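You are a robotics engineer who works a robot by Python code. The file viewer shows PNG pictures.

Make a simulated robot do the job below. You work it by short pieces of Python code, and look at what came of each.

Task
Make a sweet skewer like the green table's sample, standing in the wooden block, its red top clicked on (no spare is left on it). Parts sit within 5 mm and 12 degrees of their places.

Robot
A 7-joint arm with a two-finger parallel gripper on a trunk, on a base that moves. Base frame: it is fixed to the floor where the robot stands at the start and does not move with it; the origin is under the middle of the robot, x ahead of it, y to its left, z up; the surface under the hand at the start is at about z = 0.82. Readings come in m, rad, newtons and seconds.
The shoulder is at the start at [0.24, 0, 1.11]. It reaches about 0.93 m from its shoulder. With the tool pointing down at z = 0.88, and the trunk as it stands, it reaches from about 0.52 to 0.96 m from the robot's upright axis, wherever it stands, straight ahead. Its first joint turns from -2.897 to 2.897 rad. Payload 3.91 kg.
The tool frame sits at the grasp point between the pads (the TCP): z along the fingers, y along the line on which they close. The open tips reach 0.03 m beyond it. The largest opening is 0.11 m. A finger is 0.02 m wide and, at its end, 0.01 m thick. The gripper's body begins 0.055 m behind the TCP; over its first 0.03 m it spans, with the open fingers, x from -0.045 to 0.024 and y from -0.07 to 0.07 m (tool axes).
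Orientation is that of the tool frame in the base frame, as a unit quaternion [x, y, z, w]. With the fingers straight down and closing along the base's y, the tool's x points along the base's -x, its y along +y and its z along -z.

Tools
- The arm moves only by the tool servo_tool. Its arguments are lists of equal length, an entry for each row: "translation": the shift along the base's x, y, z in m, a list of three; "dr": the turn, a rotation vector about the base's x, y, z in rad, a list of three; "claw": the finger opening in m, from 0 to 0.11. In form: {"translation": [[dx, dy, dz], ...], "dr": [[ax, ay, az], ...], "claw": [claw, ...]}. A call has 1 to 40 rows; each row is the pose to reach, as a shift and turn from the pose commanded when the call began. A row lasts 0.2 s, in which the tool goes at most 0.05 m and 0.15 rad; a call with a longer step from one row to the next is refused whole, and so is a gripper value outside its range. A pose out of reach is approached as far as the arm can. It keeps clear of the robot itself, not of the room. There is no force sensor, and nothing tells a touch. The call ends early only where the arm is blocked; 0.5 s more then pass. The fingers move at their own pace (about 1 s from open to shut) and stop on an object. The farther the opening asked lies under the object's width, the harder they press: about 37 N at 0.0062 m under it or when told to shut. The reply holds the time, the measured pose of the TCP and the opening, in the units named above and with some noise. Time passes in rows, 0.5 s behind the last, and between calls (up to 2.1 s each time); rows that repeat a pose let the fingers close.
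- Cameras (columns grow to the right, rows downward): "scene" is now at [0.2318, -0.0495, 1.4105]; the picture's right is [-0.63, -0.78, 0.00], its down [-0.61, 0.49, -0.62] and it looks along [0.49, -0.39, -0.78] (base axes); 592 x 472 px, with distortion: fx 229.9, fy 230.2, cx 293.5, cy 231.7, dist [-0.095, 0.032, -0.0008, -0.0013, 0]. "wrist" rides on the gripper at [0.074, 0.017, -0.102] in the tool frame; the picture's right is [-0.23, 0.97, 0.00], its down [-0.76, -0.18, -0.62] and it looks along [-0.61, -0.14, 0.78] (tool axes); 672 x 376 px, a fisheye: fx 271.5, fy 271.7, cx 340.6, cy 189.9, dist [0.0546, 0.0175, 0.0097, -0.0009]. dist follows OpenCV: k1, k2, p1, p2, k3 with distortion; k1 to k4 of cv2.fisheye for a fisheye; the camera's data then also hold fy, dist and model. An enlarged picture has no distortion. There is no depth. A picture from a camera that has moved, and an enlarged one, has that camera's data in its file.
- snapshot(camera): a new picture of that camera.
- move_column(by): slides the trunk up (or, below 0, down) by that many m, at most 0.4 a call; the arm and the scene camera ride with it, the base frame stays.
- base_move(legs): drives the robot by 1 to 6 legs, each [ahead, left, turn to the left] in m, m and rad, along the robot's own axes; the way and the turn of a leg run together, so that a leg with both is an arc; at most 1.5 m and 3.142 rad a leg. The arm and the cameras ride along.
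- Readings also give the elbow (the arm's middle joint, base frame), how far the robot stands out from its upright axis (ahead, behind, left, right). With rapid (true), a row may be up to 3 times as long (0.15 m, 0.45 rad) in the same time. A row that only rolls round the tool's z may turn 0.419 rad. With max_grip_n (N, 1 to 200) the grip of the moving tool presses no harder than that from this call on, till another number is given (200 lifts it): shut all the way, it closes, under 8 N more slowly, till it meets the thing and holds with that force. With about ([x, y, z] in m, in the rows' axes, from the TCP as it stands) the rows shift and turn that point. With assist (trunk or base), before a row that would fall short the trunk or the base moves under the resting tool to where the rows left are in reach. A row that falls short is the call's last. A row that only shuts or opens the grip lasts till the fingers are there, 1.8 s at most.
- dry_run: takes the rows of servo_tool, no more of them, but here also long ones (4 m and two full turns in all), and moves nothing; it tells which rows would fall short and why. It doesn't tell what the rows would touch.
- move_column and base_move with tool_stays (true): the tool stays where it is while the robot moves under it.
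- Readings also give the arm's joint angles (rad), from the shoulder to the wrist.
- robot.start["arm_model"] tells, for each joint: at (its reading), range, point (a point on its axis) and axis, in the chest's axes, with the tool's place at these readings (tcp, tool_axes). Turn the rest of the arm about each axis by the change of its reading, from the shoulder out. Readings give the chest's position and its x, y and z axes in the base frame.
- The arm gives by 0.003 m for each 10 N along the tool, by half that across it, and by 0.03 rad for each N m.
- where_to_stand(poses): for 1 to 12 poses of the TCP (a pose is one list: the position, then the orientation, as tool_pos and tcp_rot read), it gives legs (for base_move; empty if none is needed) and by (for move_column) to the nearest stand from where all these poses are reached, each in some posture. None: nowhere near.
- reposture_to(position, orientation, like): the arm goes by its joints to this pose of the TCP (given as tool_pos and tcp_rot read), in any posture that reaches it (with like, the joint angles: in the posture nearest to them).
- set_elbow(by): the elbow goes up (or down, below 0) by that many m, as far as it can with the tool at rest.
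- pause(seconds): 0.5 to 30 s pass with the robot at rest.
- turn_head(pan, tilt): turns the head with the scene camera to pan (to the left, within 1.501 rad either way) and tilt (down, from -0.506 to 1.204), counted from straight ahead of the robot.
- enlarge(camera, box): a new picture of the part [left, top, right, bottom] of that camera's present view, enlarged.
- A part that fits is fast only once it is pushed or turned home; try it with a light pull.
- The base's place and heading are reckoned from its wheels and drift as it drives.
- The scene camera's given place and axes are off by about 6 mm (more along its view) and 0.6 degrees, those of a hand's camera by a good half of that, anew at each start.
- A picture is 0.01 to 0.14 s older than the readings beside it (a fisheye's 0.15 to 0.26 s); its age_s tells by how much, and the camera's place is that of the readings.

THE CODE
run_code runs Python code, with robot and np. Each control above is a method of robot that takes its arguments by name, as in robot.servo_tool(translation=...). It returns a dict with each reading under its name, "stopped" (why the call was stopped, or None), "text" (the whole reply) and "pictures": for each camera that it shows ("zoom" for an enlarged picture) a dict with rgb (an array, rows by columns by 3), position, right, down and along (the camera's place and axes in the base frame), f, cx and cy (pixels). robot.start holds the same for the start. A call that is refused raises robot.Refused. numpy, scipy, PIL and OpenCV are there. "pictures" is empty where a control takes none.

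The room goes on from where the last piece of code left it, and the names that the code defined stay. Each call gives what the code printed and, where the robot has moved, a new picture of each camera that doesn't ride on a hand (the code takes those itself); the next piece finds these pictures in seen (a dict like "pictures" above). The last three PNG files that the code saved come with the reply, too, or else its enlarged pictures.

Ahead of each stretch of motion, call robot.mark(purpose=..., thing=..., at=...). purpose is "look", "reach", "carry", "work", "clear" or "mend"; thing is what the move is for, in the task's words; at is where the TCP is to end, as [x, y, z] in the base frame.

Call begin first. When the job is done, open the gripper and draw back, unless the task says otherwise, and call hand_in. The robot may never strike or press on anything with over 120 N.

Request:
begin()

```text
The code runs in /workdir/runs/start0.
clock: 0.0
tool_pos: [0.5445, -0.1129, 1.1586]
tcp_rot: [0.0, 1.0, 0.0, 0.0]
opening: 0.1097
joint angles: [-0.822, 1.904, 0.984, 2.126, 0.958, 1.847, 1.649]
elbow: [0.4885, 0.2258, 1.2496]
trunk travel left (down, up): [-0.625, 0.057]
robot x, y, heading: [0.0007, -0.0013, -0.003]
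stands out: [0.59, 0.34, 0.34, 0.34]
chest position: [0.1404, 0.0007, 1.1096]
chest axes: [[1.0, 0.0, 0.0], [0.0, 1.0, 0.0], [0.0, 0.0, 1.0]]
head pan, tilt: [-0.675, 0.899]
at 0 s; pictures: scene
```

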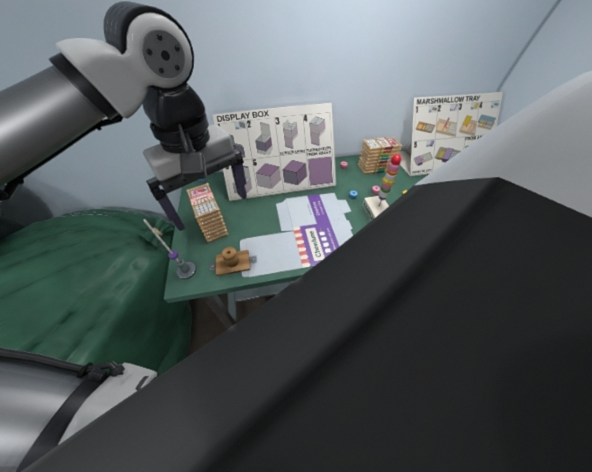

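```python
import json
s=robot.start
for k,v in s.items():
    if k not in('pictures',): print(k, v if k!='text' else '')
p=s['pictures']['scene']
print({k:(v if k!='rgb' else v.shape) for k,v in p.items()})
from PIL import Image
r=robot.enlarge(camera='scene',box=[330,120,450,240]); print(r['text'])
r=robot.enlarge(camera='scene',box=[130,160,290,320])
r=robot.snapshot(camera='wrist')
print({k:(v if k!='rgb' else v.shape) for k,v in r['pictures']['wrist'].items()})
```

```text
stopped None
text 
clock 0.0
tool_pos [0.5445, -0.1129, 1.1586]
tcp_rot [0.0, 1.0, 0.0, 0.0]
opening 0.1097
joint angles [-0.822, 1.904, 0.984, 2.126, 0.958, 1.847, 1.649]
elbow [0.4885, 0.2258, 1.2496]
trunk travel left (down, up) [-0.625, 0.057]
robot x, y, heading [0.0007, -0.0013, -0.003]
stands out [0.59, 0.34, 0.34, 0.34]
chest position [0.1404, 0.0007, 1.1096]
chest axes [[1.0, 0.0, 0.0], [0.0, 1.0, 0.0], [0.0, 0.0, 1.0]]
head pan, tilt [-0.675, 0.899]
arm_model {'at': [-0.82257, 1.90468, 0.98367, 2.12581, 0.95731, 1.84586, 1.64864], 'range': [[-2.86234, 2.86234], [-1.15192, 2.16421], [-2.56563, 2.56563], [0.03491, 2.56563], [-2.86234, 2.86234], [-2.00713, 2.00713], [-3.00197, 3.00197]], 'point': [[0.1, 0.0, 0.1], [0.1, 0.0, 0.0], [0.1694, 0.0748, 0.0354], [0.3486, 0.2246, 0.1364], [0.3855, 0.1219, 0.1873], [0.4038, -0.113, 0.254], [0.4039, -0.113, 0.184]], 'axis': [[0.0, 0.0, -1.0], [0.733, -0.6803, 0.0], [0.6427, 0.6925, 0.3276], [0.5916, -0.177, -0.7865], [0.0749, -0.9593, 0.2722], [0.997, 0.078, 0.0004], [0.0004, -0.0005, -1.0]], 'slides': [False, False, False, False, False, False, False], 'tcp': [0.4039, -0.1131, 0.049], 'tool_axes': [[-1.0, -0.0002, -0.0004], [-0.0002, 1.0, -0.0005], [0.0004, -0.0005, -1.0]]}
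{'position': array([ 0.2318, -0.0495,  1.4105]), 'right': array([-0.6251, -0.7806,  0.    ]), 'down': array([-0.611 ,  0.4893, -0.6223]), 'along': array([ 0.4857, -0.389 , -0.7828]), 'f': 229.9, 'cx': 293.5, 'cy': 231.7, 'fy': 230.2, 'dist': array([-0.095 ,  0.032 , -0.0008, -0.0013,  0.    ]), 'model': 'radial', 'age_s': 0.125, 'rgb': (472, 592, 3)}
3.76 times; it has an f, cx and cy of its own
{'position': array([ 0.4694, -0.0966,  1.2617]), 'right': array([2.269e-01, 9.739e-01, 5.000e-04]), 'down': array([ 0.7616, -0.1778,  0.6231]), 'along': array([ 0.607 , -0.141 , -0.7821]), 'f': 271.5, 'cx': 340.6, 'cy': 189.9, 'fy': 271.7, 'dist': array([ 0.0546,  0.0175,  0.0097, -0.0009]), 'model': 'fisheye', 'age_s': 0.186, 'rgb': (376, 672, 3)}
at 0 s; pictures: 002_zoom.png, 003_zoom.png
```

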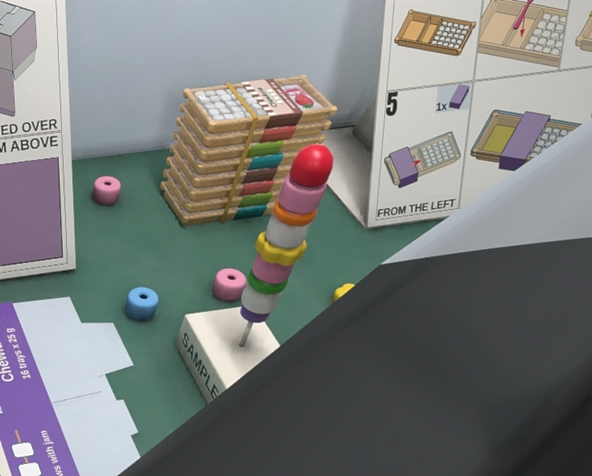

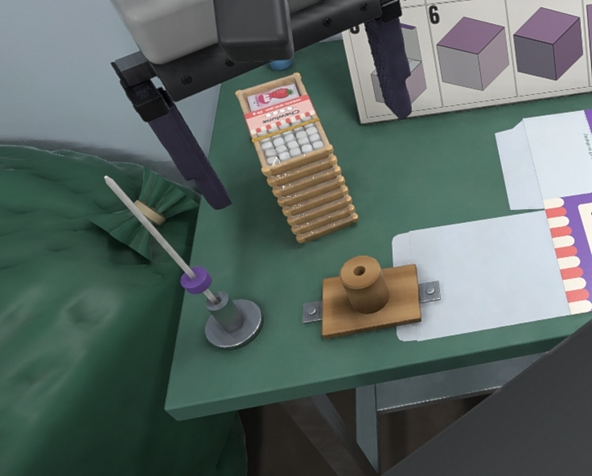

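```python
import cv2, os
def save(pic,name,scale=1):
    im=Image.fromarray(pic['rgb'] if isinstance(pic,dict) else pic)
    if scale!=1: im=im.resize((int(im.width*scale),int(im.height*scale)),Image.LANCZOS)
    im.save(name)
w=r['pictures']['wrist']
save(w,'w0.png',2)
save(s['pictures']['scene'],'s0.png',2)
print(os.getcwd(), os.listdir('.'))
```

```text
/workdir/runs/start0 ['now.json', '.link', 's0.png', '.new', '.mark', '.shown', 'printed.txt', 'w0.png', 'pics']
at 0 s; pictures: w0.png, s0.png
```

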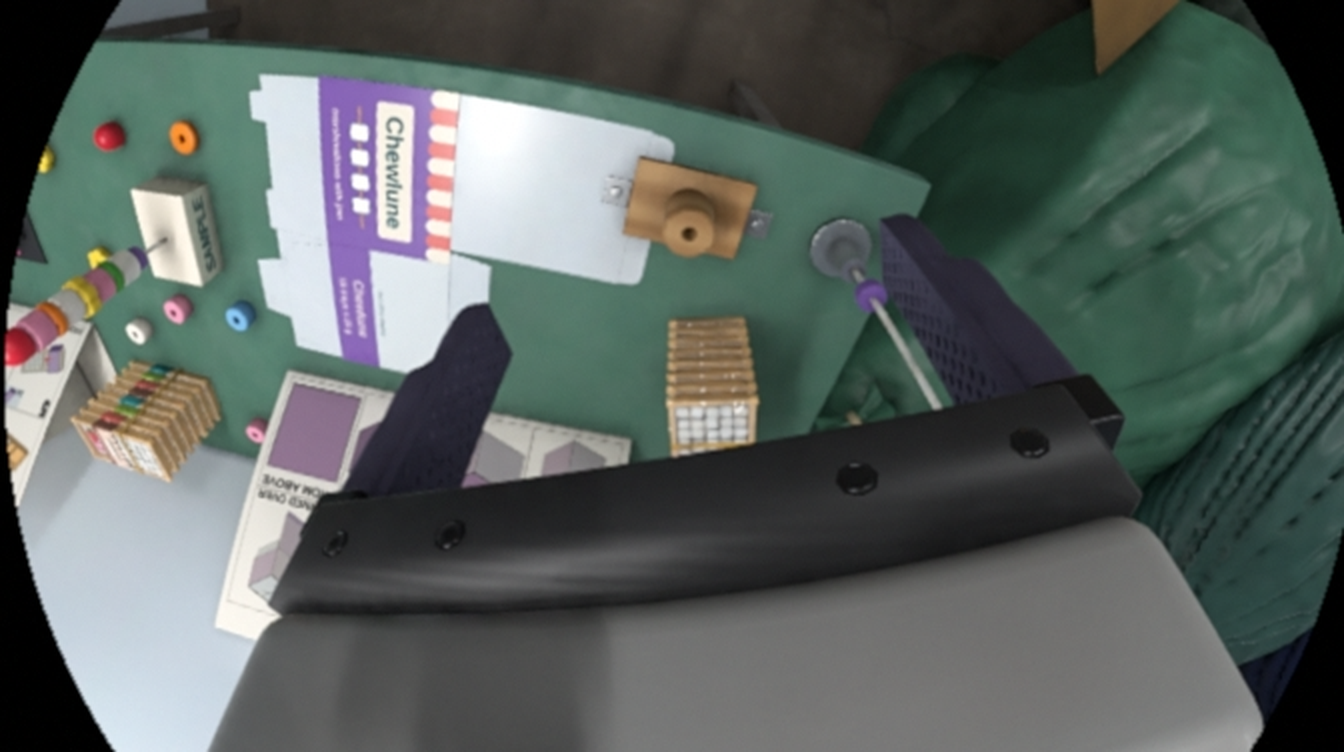

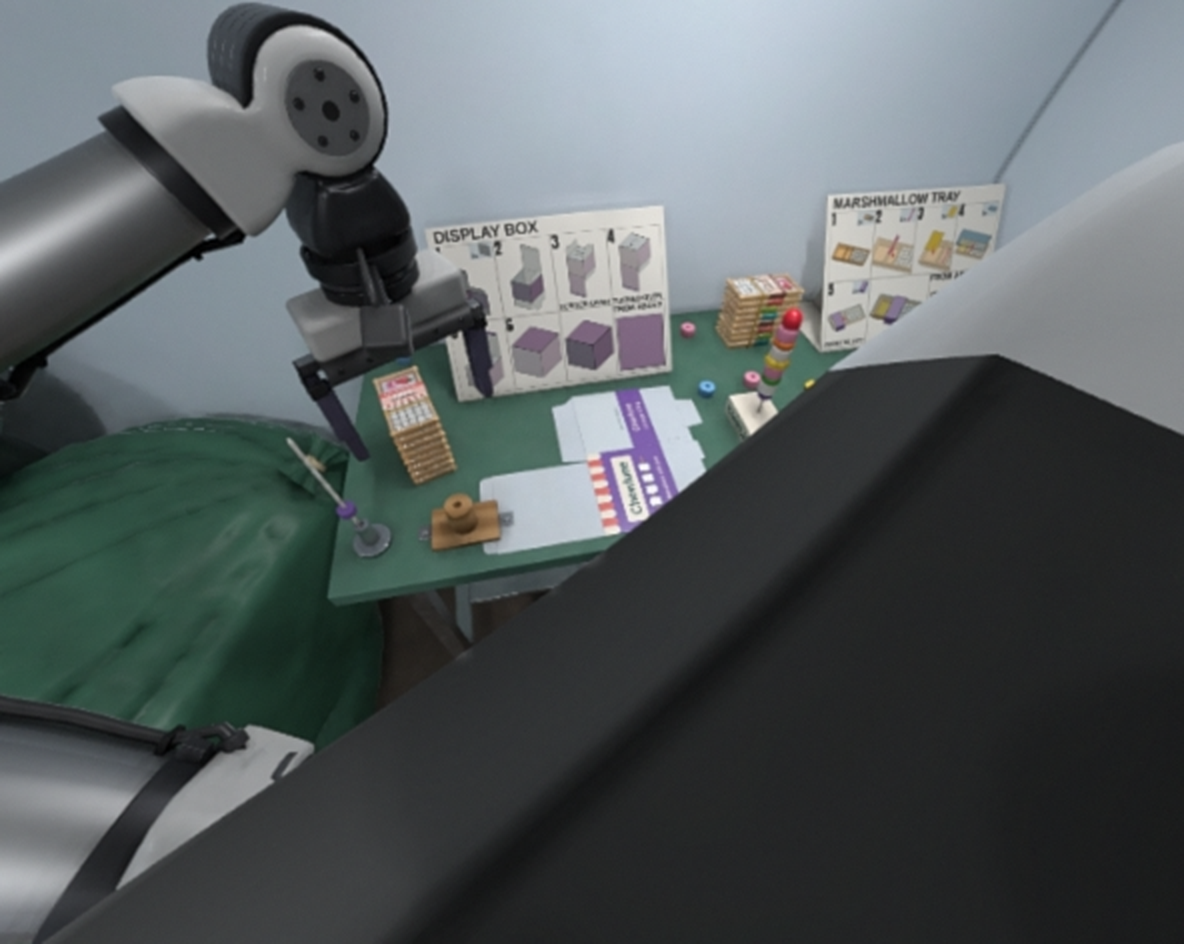

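```python
from scipy.spatial.transform import Rotation as Rot
np.set_printoptions(precision=4,suppress=True,linewidth=150)
def ray(p,u,v):
    K=np.array([[p['f'],0,p['cx']],[0,p.get('fy',p['f']),p['cy']],[0,0,1.]])
    pt=np.array([[[u,v]]],float)
    m=p.get('model')
    if m=='fisheye': xy=cv2.fisheye.undistortPoints(pt,K,np.array(p['dist'],float))[0,0]
    elif p.get('dist') is not None and m: xy=cv2.undistortPointsIter(pt,K,np.array(p['dist'],float),None,None,(3,100,1e-9))[0,0]
    else: xy=np.array([(u-K[0,2])/K[0,0],(v-K[1,2])/K[1,1]])
    d=xy[0]*np.array(p['right'])+xy[1]*np.array(p['down'])+np.array(p['along'])
    return np.array(p['position'],float),d/np.linalg.norm(d)
def onz(p,u,v,z):
    o,d=ray(p,u,v); return o+d*(z-o[2])/d[2]
def proj(p,X):
    X=np.atleast_2d(np.array(X,float))-p['position']
    c=np.stack([X@p['right'],X@p['down'],X@p['along']],1)
    K=np.array([[p['f'],0,p['cx']],[0,p.get('fy',p['f']),p['cy']],[0,0,1.]])
    m=p.get('model')
    if m=='fisheye': uv=cv2.fisheye.projectPoints(c[None],np.zeros(3),np.zeros(3),K,np.array(p['dist'],float))[0].reshape(-1,2)
    elif m and p.get('dist') is not None: uv=cv2.projectPoints(c,np.zeros(3),np.zeros(3),K,np.array(p['dist'],float))[0].reshape(-1,2)
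    else: uv=np.stack([K[0,0]*c[:,0]/c[:,2]+K[0,2],K[1,1]*c[:,1]/c[:,2]+K[1,2]],1)
    return uv if len(uv)>1 else uv[0]
def tri(rays):
    A=np.zeros((3,3));b=np.zeros(3)
    for o,d in rays:
        M=np.eye(3)-np.outer(d,d);A+=M;b+=M@o
    X=np.linalg.solve(A,b)
    return X,[float(np.linalg.norm(np.cross(X-o,d))) for o,d in rays]
Z={}
def zoom(cam,box,name=None):
    z=robot.enlarge(camera=cam,box=[int(b) for b in box])['pictures']['zoom']
    if name: Z[name]=z
    return z
S0=s['pictures']['scene'];W0=w
z=zoom('wrist',[0,40,140,200],'w0a'); print({k:(v if k!='rgb' else v.shape) for k,v in z.items()})
z=zoom('wrist',[290,60,490,220],'w0b')
z=zoom('scene',[360,145,420,215],'s0sample')
for n,(u,v) in dict(block=(344,116),stand=(420,124),red=(54,68),orange=(92,68),yel=(22,79),yel2=(49,129),pink=(89,155),white=(69,165),blue=(120,158),pink2=(128,216),sample=(82,120)).items(): print(n,onz(W0,u,v,0.83))
```

```text
{'position': array([ 0.4694, -0.0966,  1.2617]), 'right': array([0.2269, 0.9739, 0.0005]), 'down': array([ 0.7616, -0.1778,  0.6231]), 'along': array([ 0.607 , -0.141 , -0.7821]), 'f': 156.7, 'cx': 335.8, 'cy': 335.8, 'age_s': 0.186, 'rgb': (672, 672, 3)}
block [ 0.6495 -0.1324  0.83  ]
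stand [ 0.6917 -0.0044  0.83  ]
red [ 0.371  -0.6617  0.83  ]
orange [ 0.4138 -0.5624  0.83  ]
yel [ 0.3453 -0.7813  0.83  ]
yel2 [ 0.4705 -0.8005  0.83  ]
pink [ 0.5691 -0.7238  0.83  ]
white [ 0.5708 -0.8229  0.83  ]
blue [ 0.6042 -0.6328  0.83  ]
pink2 [ 0.7618 -0.7521  0.83  ]
sample [ 0.4917 -0.6714  0.83  ]
at 0 s; pictures: 005_zoom.png, 006_zoom.png, 007_zoom.png
```

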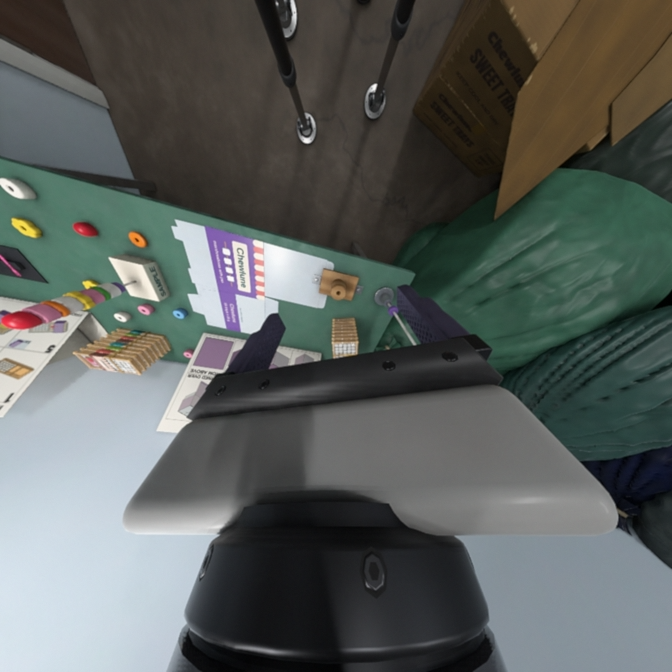

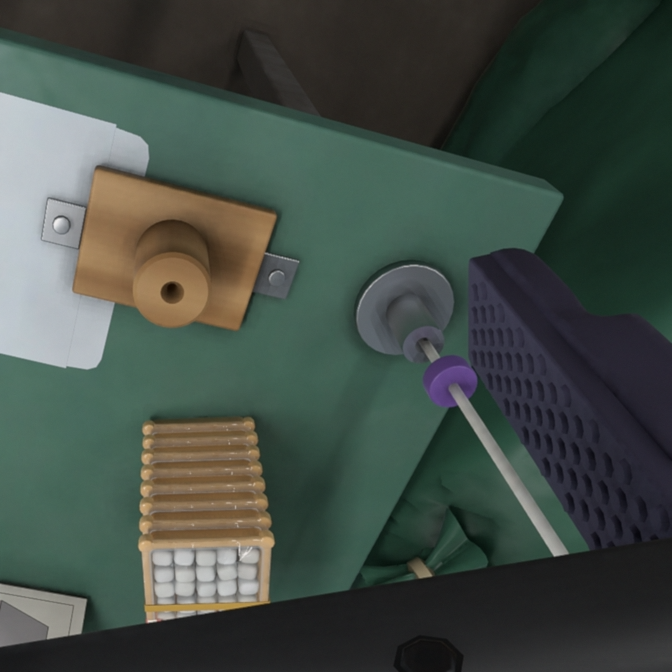

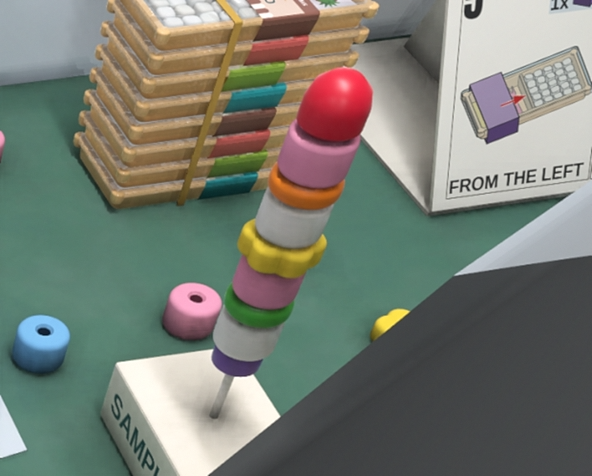

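```python
for n,(u,v) in dict(corner=(464,90),e1=(300,45),e2=(100,20)).items(): print(n,onz(W0,u,v,0.82))
for nm,b in dict(w0c=[20,40,140,160],w0d=[40,110,150,230]).items():
    z=zoom('wrist',b,nm); print(z['f'],z['cx'],z['cy'],z['along'])
z=zoom('scene',[150,130,250,230],'s0b')
```

```text
corner [0.6452 0.0826 0.82  ]
e1 [ 0.5181 -0.1724  0.82  ]
e2 [ 0.3474 -0.4995  0.82  ]
333.5 715.0 715.0 [ 0.607  -0.141  -0.7821]
775.7 1301.9 424.0 [ 0.607  -0.141  -0.7821]
at 0 s; pictures: 008_zoom.png, 009_zoom.png, 010_zoom.png
```

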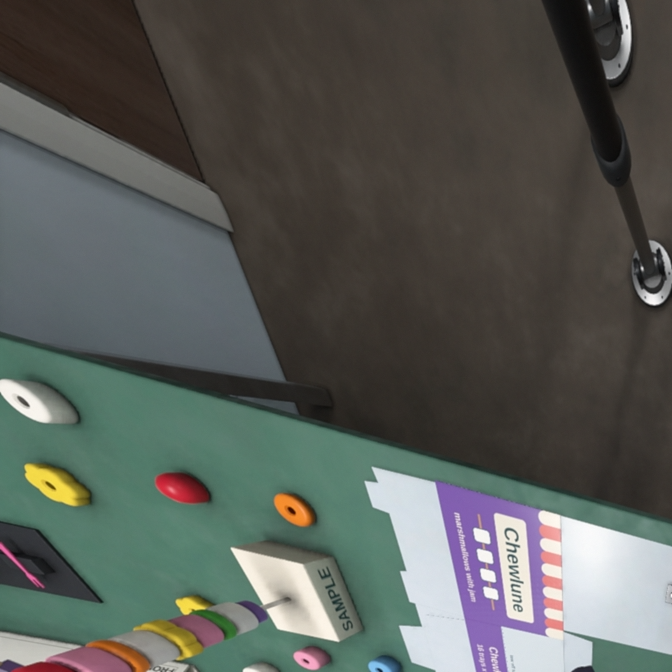

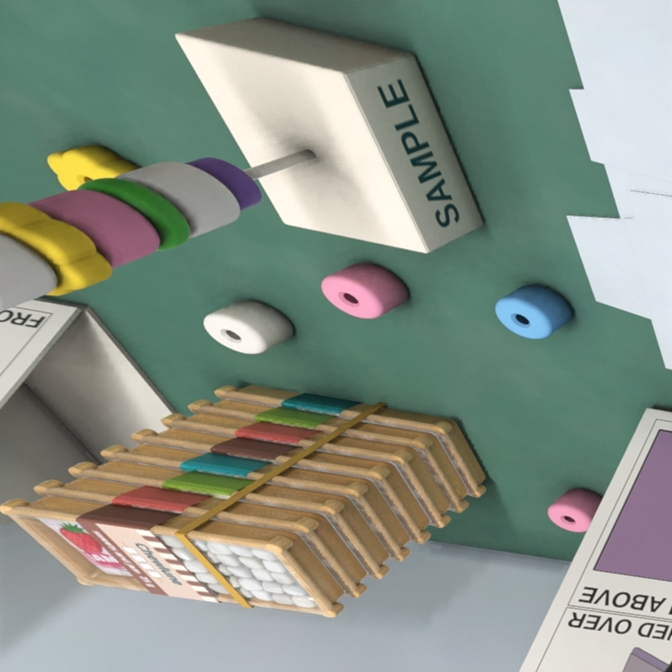

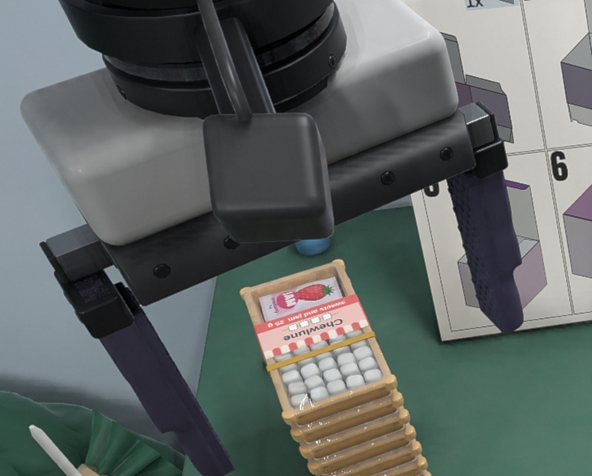

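```python
za=Z['w0a']
for n,(u,v) in dict(f1=(305,130),f2=(375,100),f3=(282,15),box1=(417,105),box2=(483,176),leg=(153,188),leg2=(357,248),wall=(108,108),wall2=(55,0)).items(): print(n,onz(za,u,v,0.0))
for n,(u,v) in dict(white=(16,187),yel=(26,228),edge=(0,157)).items(): print(n,onz(za,u,v,0.83))
save(za,'wa.png',2)
z=zoom('wrist',[200,0,440,100],'w0e')
```

```text
f1 [ 0.1243 -0.1746  0.    ]
f2 [0.1155 0.175  0.    ]
f3 [-0.1621 -0.1649  0.    ]
box1 [0.1746 0.3678 0.    ]
box2 [0.5081 0.7539 0.    ]
leg [ 0.1232 -1.118   0.    ]
leg2 [0.7047 0.0042 0.    ]
wall [-0.1508 -1.0667  0.    ]
wall2 [-0.3833 -0.9931  0.    ]
white [ 0.2875 -0.712   0.83  ]
yel [ 0.3392 -0.7892  0.83  ]
edge [ 0.2532 -0.6817  0.83  ]
at 0 s; pictures: wa.png
```

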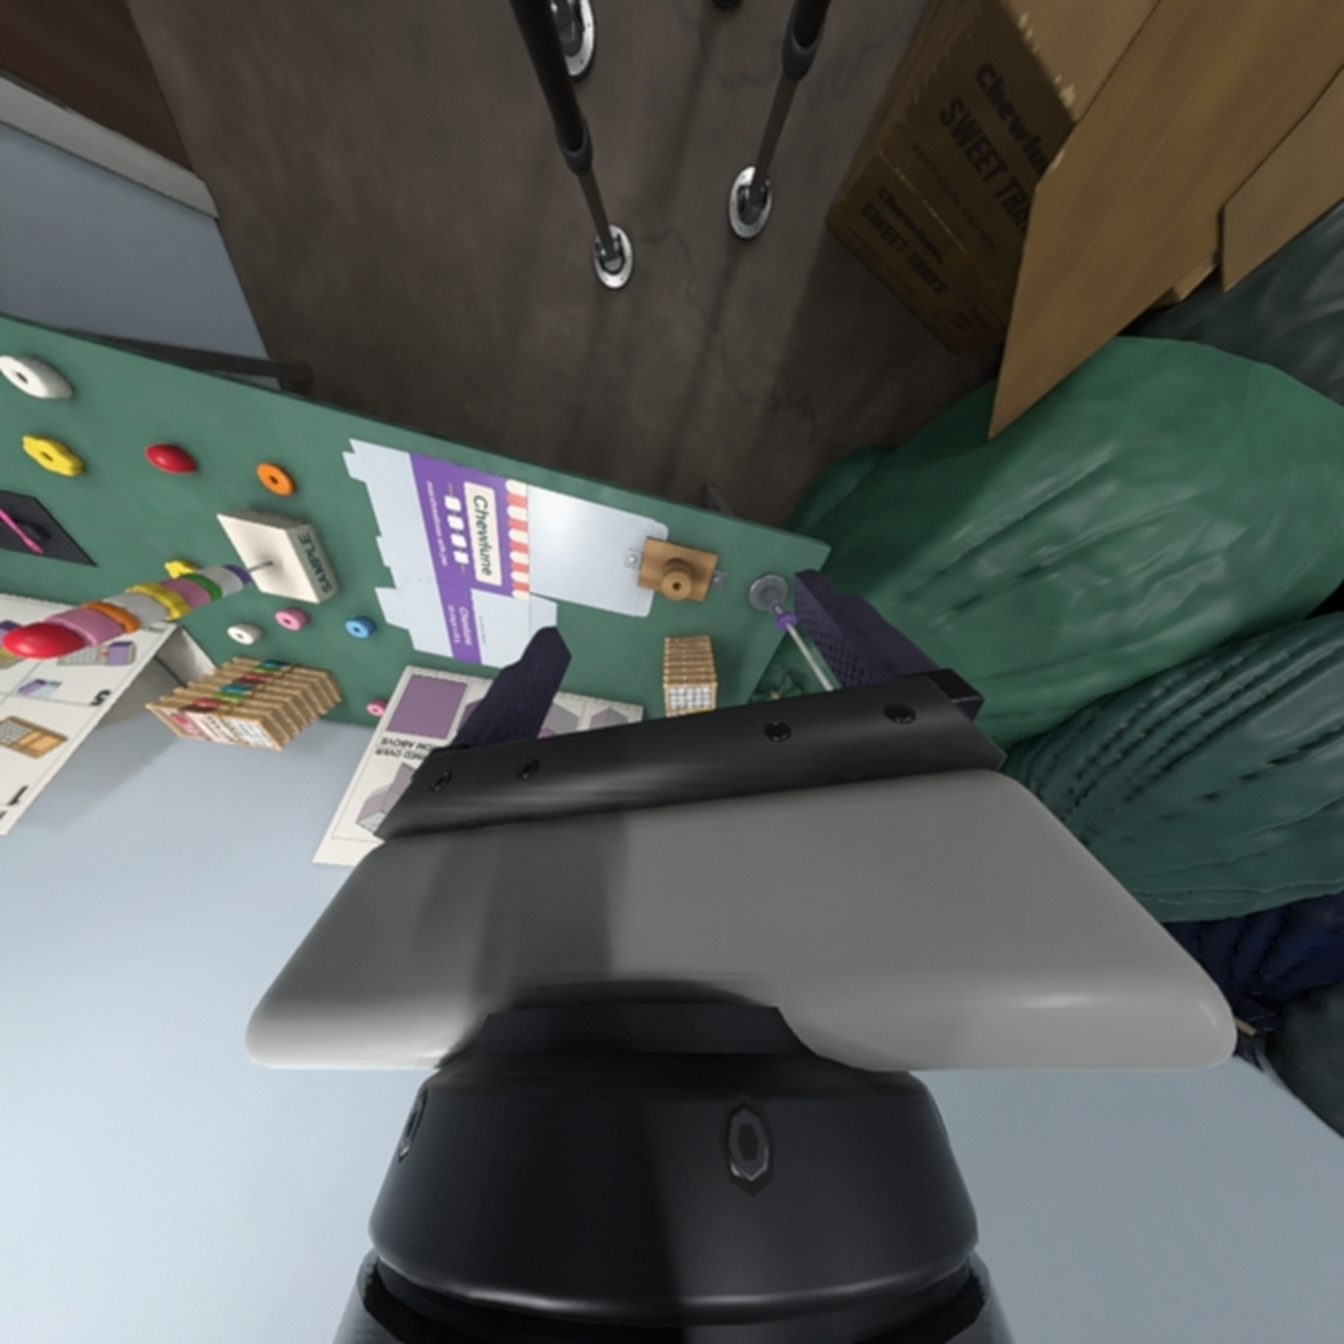

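```python
z=zoom('scene',[135,210,215,290],'s0stick')
z=zoom('scene',[200,230,265,285],'s0block')
for (u,v) in [(60,430),(200,350),(300,277),(400,195)]: print(onz(S0,u,v,0.82))
print('hole',tri([ray(Z['w0b'],172,292),ray(S0,229,252)]))
print('red',tri([ray(Z['w0a'],17,320),ray(Z['s0sample'],335,105)]))
print('samplehole',tri([ray(Z['w0d'],313,155),ray(Z['s0sample'],215,415)]))
print('blue',tri([ray(Z['w0d'],521,319),ray(Z['s0sample'],45,331)]))
print('pink',tri([ray(Z['w0d'],349,297),ray(Z['s0sample'],196,297)]))
```

```text
[0.4927 0.3438 0.82  ]
[0.4558 0.0572 0.82  ]
[ 0.4581 -0.2545  0.82  ]
[ 0.482  -0.7766  0.82  ]
hole (array([ 0.6479, -0.133 ,  0.8374]), [0.0019485038052147292, 0.0019485038052147914])
red (array([ 0.4843, -0.6235,  1.0454]), [0.00473360923525518, 0.004733609235255593])
samplehole (array([ 0.4903, -0.6485,  0.8397]), [0.004056010079893455, 0.004056010079893596])
blue (array([ 0.6064, -0.6484,  0.8199]), [0.005079381521687862, 0.005079381521687779])
pink (array([ 0.5672, -0.7355,  0.8247]), [0.004559401782450255, 0.004559401782450054])
at 0 s; pictures: 012_zoom.png, 013_zoom.png
```

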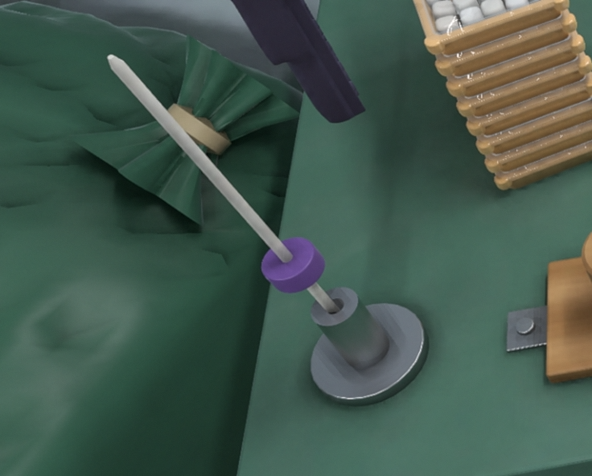

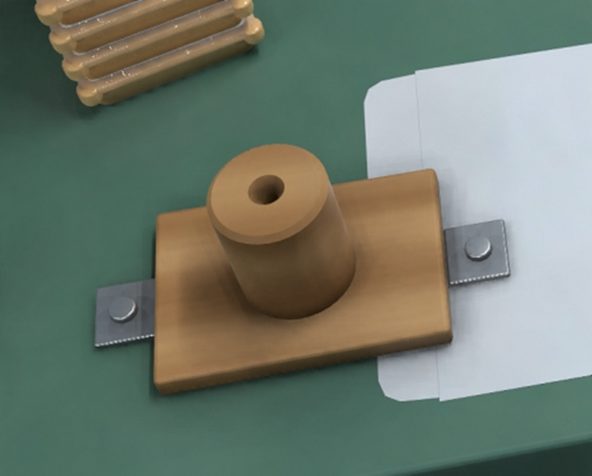

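```python
def show(r):
    print({k:v for k,v in r.items() if k not in('pictures','text','arm_model')})
robot.mark(purpose='reach',thing='stick for the sweet skewer (step up to the green table)',at=[0.5445,-0.1129,1.1586])
r=robot.base_move(legs=[[0.041,-0.217,-0.47]],tool_stays=True); show(r)
robot.mark(purpose='look',thing='sweets on the green table',at=r['tool_pos'])
r=robot.turn_head(pan=-0.35,tilt=0.85); show(r)
```

```text
{'stopped': None, 'clock': 5.1, 'tool_pos': [0.5425, -0.1018, 1.1587], 'tcp_rot': [-0.006, 1.0, -0.002, 0.001], 'opening': 0.1097, 'joint angles': [-1.984, 1.751, 1.009, 1.906, 1.178, 2.018, 2.606], 'elbow': [0.2506, 0.0303, 1.1942], 'trunk travel left (down, up)': [-0.627, 0.056], 'robot x, y, heading': [-0.0123, -0.2127, -0.46], 'stands out': [0.494, 0.34, 0.418, 0.34], 'chest position': [0.1139, -0.2734, 1.1119], 'chest axes': [[0.8958, -0.4444, -0.0001], [0.4444, 0.8958, -0.0001], [0.0002, 0.0001, 1.0]], 'head pan, tilt': [-0.675, 0.899]}
{'stopped': None, 'clock': 6.3, 'tool_pos': [0.5421, -0.102, 1.1589], 'tcp_rot': [-0.006, 1.0, -0.002, 0.001], 'opening': 0.1097, 'joint angles': [-1.984, 1.751, 1.009, 1.906, 1.178, 2.019, 2.606], 'elbow': [0.2506, 0.0303, 1.1942], 'trunk travel left (down, up)': [-0.627, 0.056], 'robot x, y, heading': [-0.0123, -0.2128, -0.46], 'stands out': [0.494, 0.34, 0.418, 0.34], 'chest position': [0.1137, -0.2735, 1.1119], 'chest axes': [[0.8958, -0.4445, 0.0], [0.4445, 0.8958, 0.0], [0.0, 0.0, 1.0]], 'head pan, tilt': [-0.353, 0.852]}
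at 6 s; pictures: scene
```

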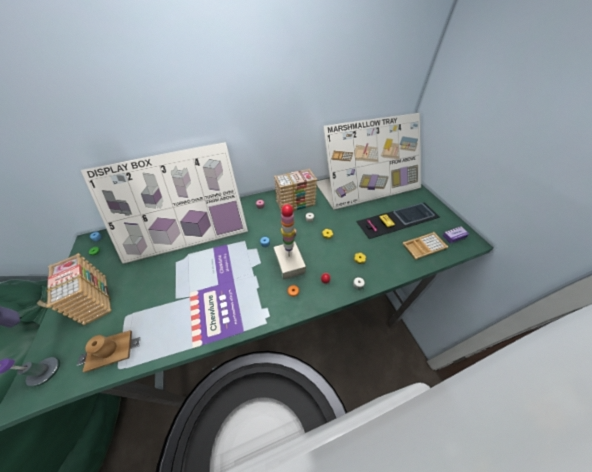

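```python
S1=seen['scene']
z=zoom('scene',[40,210,150,300],'s1left')
z=zoom('scene',[245,185,345,265],'s1mid')
z=zoom('scene',[275,230,375,310],'s1front')
```

```text
at 6 s; pictures: 017_zoom.png, 018_zoom.png, 019_zoom.png
```

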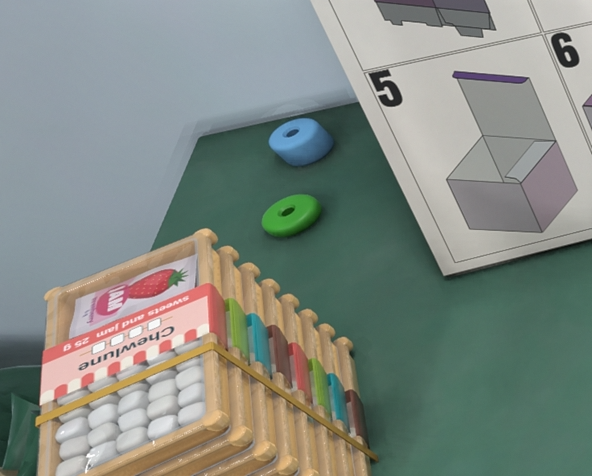

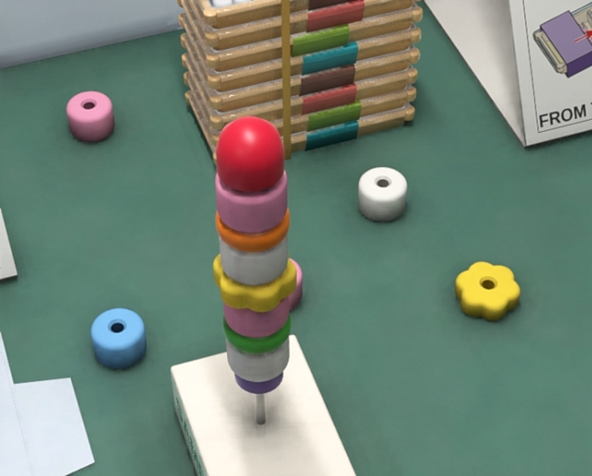

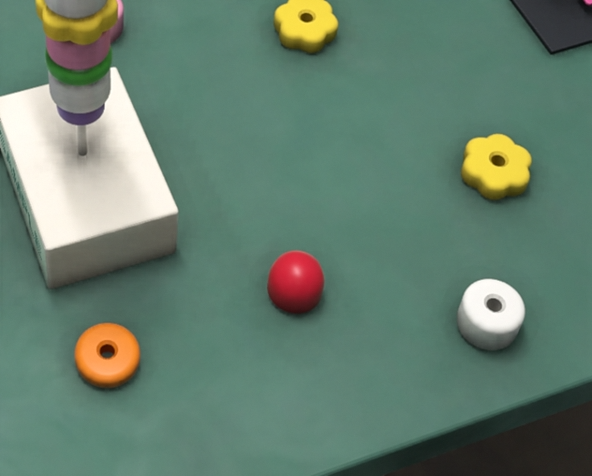

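```python
z=zoom('scene',[340,170,500,300],'s1right')
z=zoom('scene',[0,300,150,420],'s1block')
W1=robot.snapshot(camera='wrist')['pictures']['wrist']
z=zoom('wrist',[290,60,490,220],'w1b')
```

```text
at 6 s; pictures: 020_zoom.png, 021_zoom.png, 023_zoom.png
```

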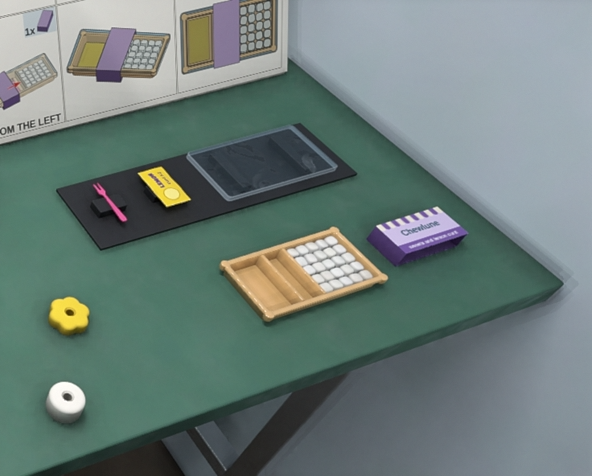

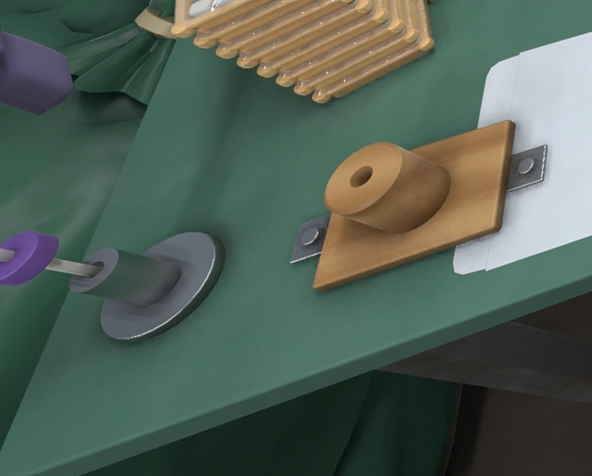

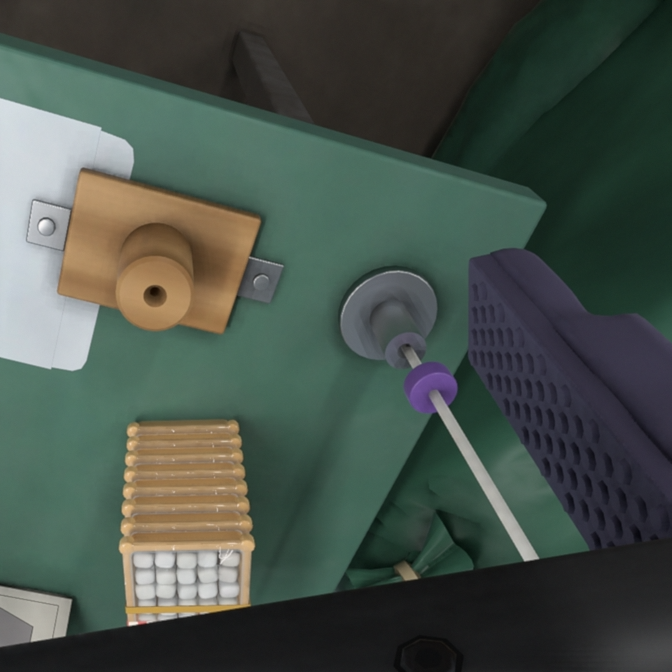

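```python
print('hole',tri([ray(Z['w1b'],155,295),ray(Z['s1block'],361,177)]), tri([ray(Z['s0block'],266,190),ray(Z['s1block'],361,177)]))
print('screwL',tri([ray(Z['w1b'],261,282),ray(Z['s1block'],310,236)]))
print('screwR',tri([ray(Z['w1b'],46,227),ray(Z['s1block'],527,166)]))
print('standhole',tri([ray(Z['w1b'],405,349),ray(Z['s1block'],93,270)]))
print('stop',tri([ray(Z['w1b'],433,395),ray(Z['s1block'],12,257)]))
print('redsample',tri([ray(Z['s1mid'],251,153),ray(Z['s0sample'],335,105)]))
print('samplehole',tri([ray(Z['s1mid'],261,422),ray(Z['s0sample'],215,415),ray(Z['w0d'],313,155)]))
print('blue',tri([ray(Z['s1mid'],118,327),ray(Z['w0d'],521,319),ray(Z['s0sample'],45,331)]))
print('white',tri([ray(Z['s1mid'],382,183),ray(Z['w0d'],232,335)]))
print('orange',tri([ray(Z['s1front'],107,349),ray(Z['w0c'],292,511)]))
print('white1',tri([ray(Z['s1front'],493,303),ray(Z['w0c'],23,401)]))
print('yel1',tri([ray(Z['s1front'],498,159),ray(Z['w0c'],50,486)]))
print('pink2',tri([ray(Z['s1mid'],89,104),ray(Z['w0d'],569,520)]))
print('green',onz(Z['s1left'],287,212,0.815),'blue',onz(Z['s1left'],291,133,0.825))
z=zoom('scene',[265,198,313,262],'s1sample')
z=zoom('scene',[315,220,375,270],'s1flowers')
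```

```text
hole (array([ 0.6356, -0.1239,  0.8608]), [0.0038127275161439944, 0.0038127275161439047]) (array([ 0.6208, -0.128 ,  0.8745]), [4.112063451181829e-05, 4.1120634511818574e-05])
screwL (array([ 0.6675, -0.066 ,  0.7996]), [0.00358666168629203, 0.0035866616862919617])
screwR (array([ 0.6053, -0.1809,  0.8059]), [0.004235958868681841, 0.004235958868681836])
standhole (array([0.7084, 0.0082, 0.8408]), [0.0030421253907399206, 0.003042125390739909])
stop (array([0.717 , 0.0146, 0.8786]), [0.004208635047136745, 0.004208635047136648])
redsample (array([ 0.4831, -0.6259,  1.0386]), [0.0007986654329869671, 0.0007986654329870031])
samplehole (array([ 0.4851, -0.6305,  0.852 ]), [0.0055901624464661445, 0.003059506388636294, 0.007735198708923925])
blue (array([ 0.598 , -0.6309,  0.8325]), [0.005327325047690653, 0.008351095377480374, 0.0034528846523143486])
white (array([ 0.5665, -0.8175,  0.8351]), [0.007182673394136681, 0.007182673394136306])
orange (array([ 0.4106, -0.5685,  0.8236]), [0.005269382093346255, 0.005269382093346375])
white1 (array([ 0.2861, -0.7109,  0.836 ]), [0.004930506667069996, 0.004930506667070072])
yel1 (array([ 0.3337, -0.793 ,  0.8271]), [0.005902130641238334, 0.005902130641238355])
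pink2 (array([ 0.7552, -0.743 ,  0.8336]), [0.008290115122938271, 0.00829011512293808])
green [ 0.9978 -0.1965  0.815 ] blue [ 1.0597 -0.2221  0.825 ]
at 6 s; pictures: 024_zoom.png, 025_zoom.png
```

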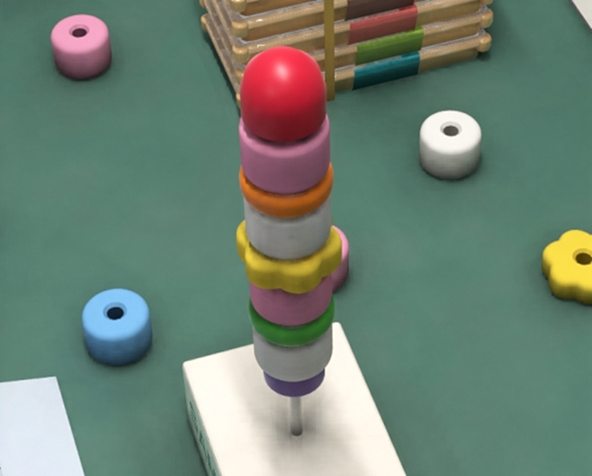

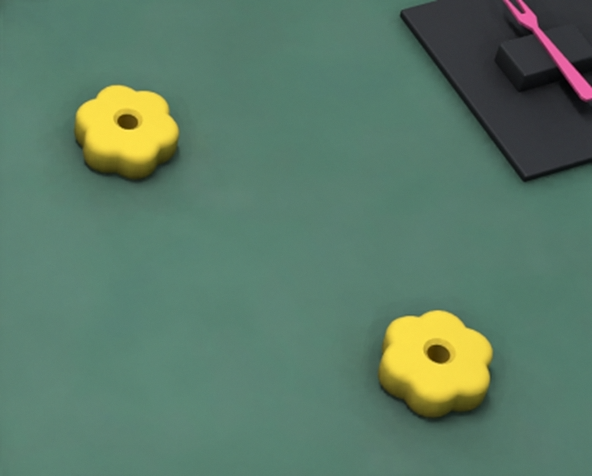

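```python
am=robot.start['arm_model']
q0=np.array(am['at']);QR=np.array(am['range']);PT=np.array(am['point']);AX=np.array(am['axis']);AX/=np.linalg.norm(AX,axis=1)[:,None]
T0=np.array(am['tcp']);R0=np.array(am['tool_axes']).T
def fk(q,full=False):
    R=np.eye(3);t=np.zeros(3);pts=[];axs=[]
    for i in range(7):
        pts.append(R@PT[i]+t);axs.append(R@AX[i])
        Ri=Rot.from_rotvec(AX[i]*(q[i]-q0[i])).as_matrix()
        t=t+R@(PT[i]-Ri@PT[i]);R=R@Ri
    if full: return R@T0+t,R@R0,np.array(pts),np.array(axs)
    return R@T0+t,R@R0
C=np.array(r['chest axes']).T;cp=np.array(r['chest position'])
p_,R_=fk(r['joint angles']);print(C@p_+cp,Rot.from_matrix(C@R_).as_quat())
def Rdown(yaw): return (Rot.from_rotvec([0,0,yaw])*Rot.from_quat([0,1,0,0]))
from scipy.optimize import least_squares
def ik(p,R,cp,C,qi,w=0.003):
    pl=C.T@(np.array(p)-cp);Rl=C.T@R
    def f(q):
        a,b=fk(q)
        return np.r_[a-pl,0.3*Rot.from_matrix(b@Rl.T).as_rotvec(),w*(q-qi)]
    s_=least_squares(f,np.clip(qi,QR[:,0]+1e-3,QR[:,1]-1e-3),bounds=(QR[:,0],QR[:,1]))
    return s_.x,np.linalg.norm(s_.fun[:6])
U=np.array([-0.456,-0.890]);V=np.array([0.890,-0.456])
tg=dict(stand=(0.705,0.005,1.03),block=(0.63,-0.125,1.08),green=(0.99,-0.197,0.845),pink2=(0.755,-0.743,0.845),pink1=(0.562,-0.72,0.845),white1=(0.286,-0.711,0.845),white2=(0.566,-0.817,0.845),yel1=(0.334,-0.793,0.845),orange=(0.41,-0.568,0.845),red=(0.365,-0.66,0.845))
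for (u,v,h) in [(0.08,0.13,-0.46),(0.05,0.13,-0.46)]:
    b=u*U+v*V;C_=Rot.from_rotvec([0,0,h]).as_matrix();cp_=np.r_[b,1.11]+C_@[0.14,0,0]
    print(u,v,h,b)
    for n,p in tg.items():
        out=[]
        for yaw in (-1.4,-0.9,-0.46,0,0.5):
            q,e=ik(p,Rdown(yaw).as_matrix(),cp_,C_,q0)
            out.append('%.3f/%.2f'%(e,np.min(np.minimum(q-QR[:,0],QR[:,1]-q))))
        print(' ',n,out,q.round(2))
poses=[list(p)+list(Rdown(-0.46).as_quat()) for p in tg.values()]
print(robot.where_to_stand(poses=poses))
```

```text
[ 0.5415 -0.1011  1.1589] [-0.0045  1.     -0.0021  0.0005]
0.08 0.13 -0.46 [ 0.0792 -0.1305]
  stand ['0.236/0.00', '0.132/0.00', '0.037/0.00', '0.000/0.16', '0.000/0.18'] [-1.9   1.62  1.29  1.84  1.44  1.83  2.22]
  block ['0.126/0.00', '0.028/0.00', '0.000/0.00', '0.000/0.00', '0.000/0.00'] [-1.81  1.56  1.04  2.18  1.26  2.    1.74]
  green ['0.181/0.00', '0.122/0.00', '0.047/0.00', '0.000/0.16', '0.000/0.53'] [-0.88  1.5   1.62  0.71  1.58  1.48  2.34]
  pink2 ['0.048/0.00', '0.000/0.21', '0.000/0.52', '0.000/0.52', '0.000/0.52'] [-0.05  1.5   1.62  0.84  1.59  1.48  1.39]
  pink1 ['0.000/0.32', '0.000/0.53', '0.000/0.52', '0.000/0.51', '0.000/0.50'] [-0.19  1.49  1.64  1.59  1.66  1.5   0.78]
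  white1 ['0.000/0.51', '0.000/0.50', '0.000/0.49', '0.000/0.47', '0.000/0.44'] [0.17 1.43 1.63 1.89 1.72 1.56 0.11]
  white2 ['0.000/0.17', '0.000/0.52', '0.000/0.52', '0.000/0.52', '0.000/0.52'] [0.1  1.49 1.63 1.15 1.62 1.49 0.93]
  yel1 ['0.000/0.52', '0.000/0.51', '0.000/0.51', '0.000/0.50', '0.000/0.49'] [0.25 1.47 1.62 1.56 1.67 1.52 0.36]
  orange ['0.000/0.26', '0.000/0.26', '0.000/0.26', '0.000/0.26', '0.000/0.26'] [-0.4   1.41  1.68  2.31  1.77  1.6   0.27]
  red ['0.000/0.51', '0.000/0.50', '0.000/0.48', '0.000/0.46', '0.000/0.43'] [-0.09  1.42  1.65  2.05  1.74  1.57  0.22]
0.05 0.13 -0.46 [ 0.0929 -0.1038]
  stand ['0.215/0.00', '0.111/0.00', '0.017/0.00', '0.000/0.14', '0.000/0.16'] [-1.91  1.61  1.27  1.93  1.43  1.84  2.13]
  block ['0.103/0.00', '0.006/0.00', '0.000/0.00', '0.000/0.00', '0.000/0.02'] [-1.77  1.57  1.03  2.24  1.21  1.99  1.64]
  green ['0.172/0.00', '0.109/0.00', '0.032/0.00', '0.000/0.27', '0.000/0.53'] [-0.91  1.5   1.63  0.85  1.58  1.48  2.23]
  pink2 ['0.047/0.00', '0.000/0.20', '0.000/0.52', '0.000/0.52', '0.000/0.52'] [0.05 1.5  1.62 0.73 1.59 1.48 1.4 ]
  pink1 ['0.000/0.33', '0.000/0.53', '0.000/0.52', '0.000/0.51', '0.000/0.51'] [-0.11  1.49  1.64  1.51  1.65  1.5   0.78]
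  white1 ['0.000/0.51', '0.000/0.50', '0.000/0.49', '0.000/0.48', '0.000/0.46'] [0.25 1.44 1.62 1.79 1.71 1.55 0.13]
  white2 ['0.000/0.14', '0.000/0.52', '0.000/0.52', '0.000/0.52', '0.000/0.52'] [0.19 1.5  1.62 1.03 1.61 1.49 0.96]
  yel1 ['0.000/0.52', '0.000/0.52', '0.000/0.51', '0.000/0.50', '0.000/0.50'] [0.34 1.48 1.62 1.45 1.66 1.51 0.39]
  orange ['0.000/0.32', '0.000/0.32', '0.000/0.32', '0.000/0.32', '0.000/0.32'] [-0.3   1.41  1.67  2.24  1.76  1.59  0.24]
  red ['0.000/0.52', '0.000/0.50', '0.000/0.49', '0.000/0.47', '0.000/0.44'] [-0.01  1.43  1.64  1.97  1.72  1.56  0.22]
{'stopped': None, 'text': 'legs: [[0.225, 0.15, 0.0]]\nby: 0.0', 'legs': [[0.225, 0.15, 0.0]], 'by': 0.0, 'pictures': {}}
at 6 s; pictures: scene
```

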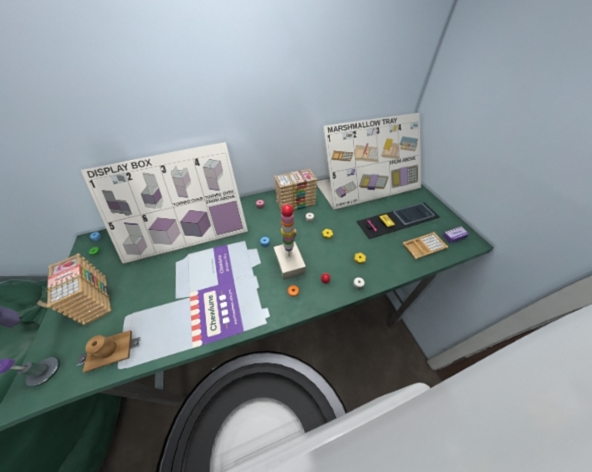

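```python
def uv(X): return np.array([X[:2]@U,X[:2]@V,X[2]])
for n,a,b in [('bd_bl',(229,200),(122,263)),('bd_br',(336,185),(246,238)),('bd_tl',(213,114),(81,170)),('bd_tr',(331,103),(227,143)),('bd2_bl',(409.5,176),(333,208)),('bd2_tl',(414,97),(323,124)),('bd2_tr',(502,92),(420,113))]:
    X,e=tri([ray(S0,*a),ray(S1,*b)]);print(n,X,uv(X),np.round(e,4), onz(S1,*b,0.808))
for n,(u,v) in dict(backL=(198,136),wall=(357,102)).items(): X=onz(Z['s1left'],u,v,0.808);print(n,X,uv(X))
X=onz(Z['s1mid'],0,69,0.808);print('wall',X,uv(X))
for n,a,b in [('stack_backR',(334,262),(205,235)),('stack_backL',(247,293),(54,295))]:
    X,e=tri([ray(Z['s0b'],*a),ray(Z['s1left'],*b)]);print(n,X,uv(X),np.round(e,4))
z=zoom('scene',[265,160,335,216],'s1stack')
z=zoom('scene',[20,240,130,330],'s1stackL')
save(Z['s0b'],'a.png')
```

```text
bd_bl [ 0.8666 -0.2502  0.8183] [-0.1725  0.8854  0.8183] [0.0004 0.0004] [ 0.8774 -0.2486  0.808 ]
bd_br [ 0.6406 -0.5836  0.8527] [0.2273 0.8362 0.8527] [0.0092 0.0092] [ 0.6632 -0.5997  0.808 ]
bd_tl [ 0.9995 -0.3209  1.0723] [-0.1702  1.0359  1.0723] [0.0007 0.0007] [ 1.6122 -0.301   0.808 ]
bd_tr [ 0.8214 -0.6971  1.0655] [0.2458 1.0489 1.0655] [0.0027 0.0027] [ 1.2696 -0.9501  0.808 ]
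bd2_bl [ 0.529  -0.9162  0.8181] [0.5742 0.8886 0.8181] [0.002 0.002] [ 0.5368 -0.9271  0.808 ]
bd2_tl [ 0.6625 -0.9842  1.0785] [0.5738 1.0384 1.0785] [0.0011 0.0011] [ 1.0377 -1.4981  0.808 ]
bd2_tr [ 0.4766 -1.3822  1.0676] [1.0128 1.0544 1.0676] [0.0026 0.0026] [ 0.678  -2.1437  0.808 ]
backL [ 1.13   -0.1715  0.808 ] [-0.3626  1.0839  0.808 ]
wall [ 1.0829 -0.2615  0.808 ] [-0.2611  1.083   0.808 ]
wall [ 0.8403 -0.7361  0.808 ] [0.2719 1.0835 0.808 ]
stack_backR [ 0.8596 -0.1906  0.9315] [-0.2223  0.8519  0.9315] [0.0012 0.0012]
stack_backL [ 0.8635 -0.1296  0.9357] [-0.2784  0.8277  0.9357] [0.0005 0.0005]
at 6 s; pictures: a.png
```

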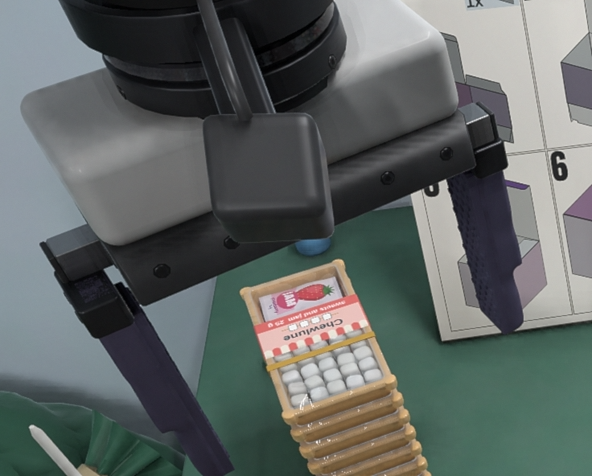

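```python
from PIL import ImageDraw
cp0=np.array(robot.start['chest position'])
p_,R_,pts,axs=fk(q0,True);pts=pts+cp0;p_=p_+cp0
im=Image.fromarray(S0['rgb']).resize((1776,1416),Image.LANCZOS);d=ImageDraw.Draw(im)
def dl(a,b,c):
    P=proj(S0,np.linspace(a,b,12))*3+1;d.line([tuple(x) for x in P],fill=c,width=2)
def ring(c,ax,r_,col):
    ax=ax/np.linalg.norm(ax);e1=np.cross(ax,[0.3,0.5,0.8]);e1/=np.linalg.norm(e1);e2=np.cross(ax,e1)
    t=np.linspace(0,2*np.pi,40)[:,None];P=proj(S0,c+r_*(np.cos(t)*e1+np.sin(t)*e2))*3+1;d.line([tuple(x) for x in P],fill=col,width=2)
dl(pts[4],pts[5],'red');dl(pts[5],p_,'red');dl(pts[5]-0.06*axs[5],pts[5]+0.06*axs[5],'yellow')
for s_ in (0.1,0.15,0.2): ring(pts[5]-axs[4]*s_,axs[4],0.045,'lime')
ring(pts[5]-0.05*axs[5],axs[5],0.04,'cyan');ring(pts[5]+0.05*axs[5],axs[5],0.04,'cyan')
for zz in (-0.1,-0.13): ring(p_+R_[:,2]*zz,R_[:,2],0.04,'magenta')
for zz in (-0.055,-0.085):
    c=[p_+R_@[x,y,zz] for x,y in [(-0.045,-0.07),(0.024,-0.07),(0.024,0.07),(-0.045,0.07),(-0.045,-0.07)]]
    for a,b in zip(c,c[1:]): dl(a,b,'orange')
ring(p_+R_@[0.074,0.017,-0.102],R_[:,2],0.003,'white')
for sg in(-1,1): dl(p_+R_@[-0.01,sg*0.055,0.03],p_+R_@[0.01,sg*0.055,0.03],'white')
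im.crop((0,0,900,800)).save('ov.png')
print(pts)
rr=robot.dry_run(translation=[[0.16,0.1,-0.05]],dr=[[0,0,0.4]],claw=[0.05]);print(rr)
save(Z['s1stack'],'b.png');save(Z['s1stackL'],'c.png')
```

```text
[[ 0.2404  0.0007  1.2096]
 [ 0.2404  0.0007  1.1096]
 [ 0.3098  0.0755  1.145 ]
 [ 0.489   0.2253  1.246 ]
 [ 0.5259  0.1226  1.2969]
 [ 0.5442 -0.1123  1.3636]
 [ 0.5443 -0.1123  1.2936]]
{'stopped': None, 'text': 'every row is in reach', 'every row is in reach': '', 'pictures': {}}
at 6 s; pictures: scene, ov.png, b.png, c.png
```

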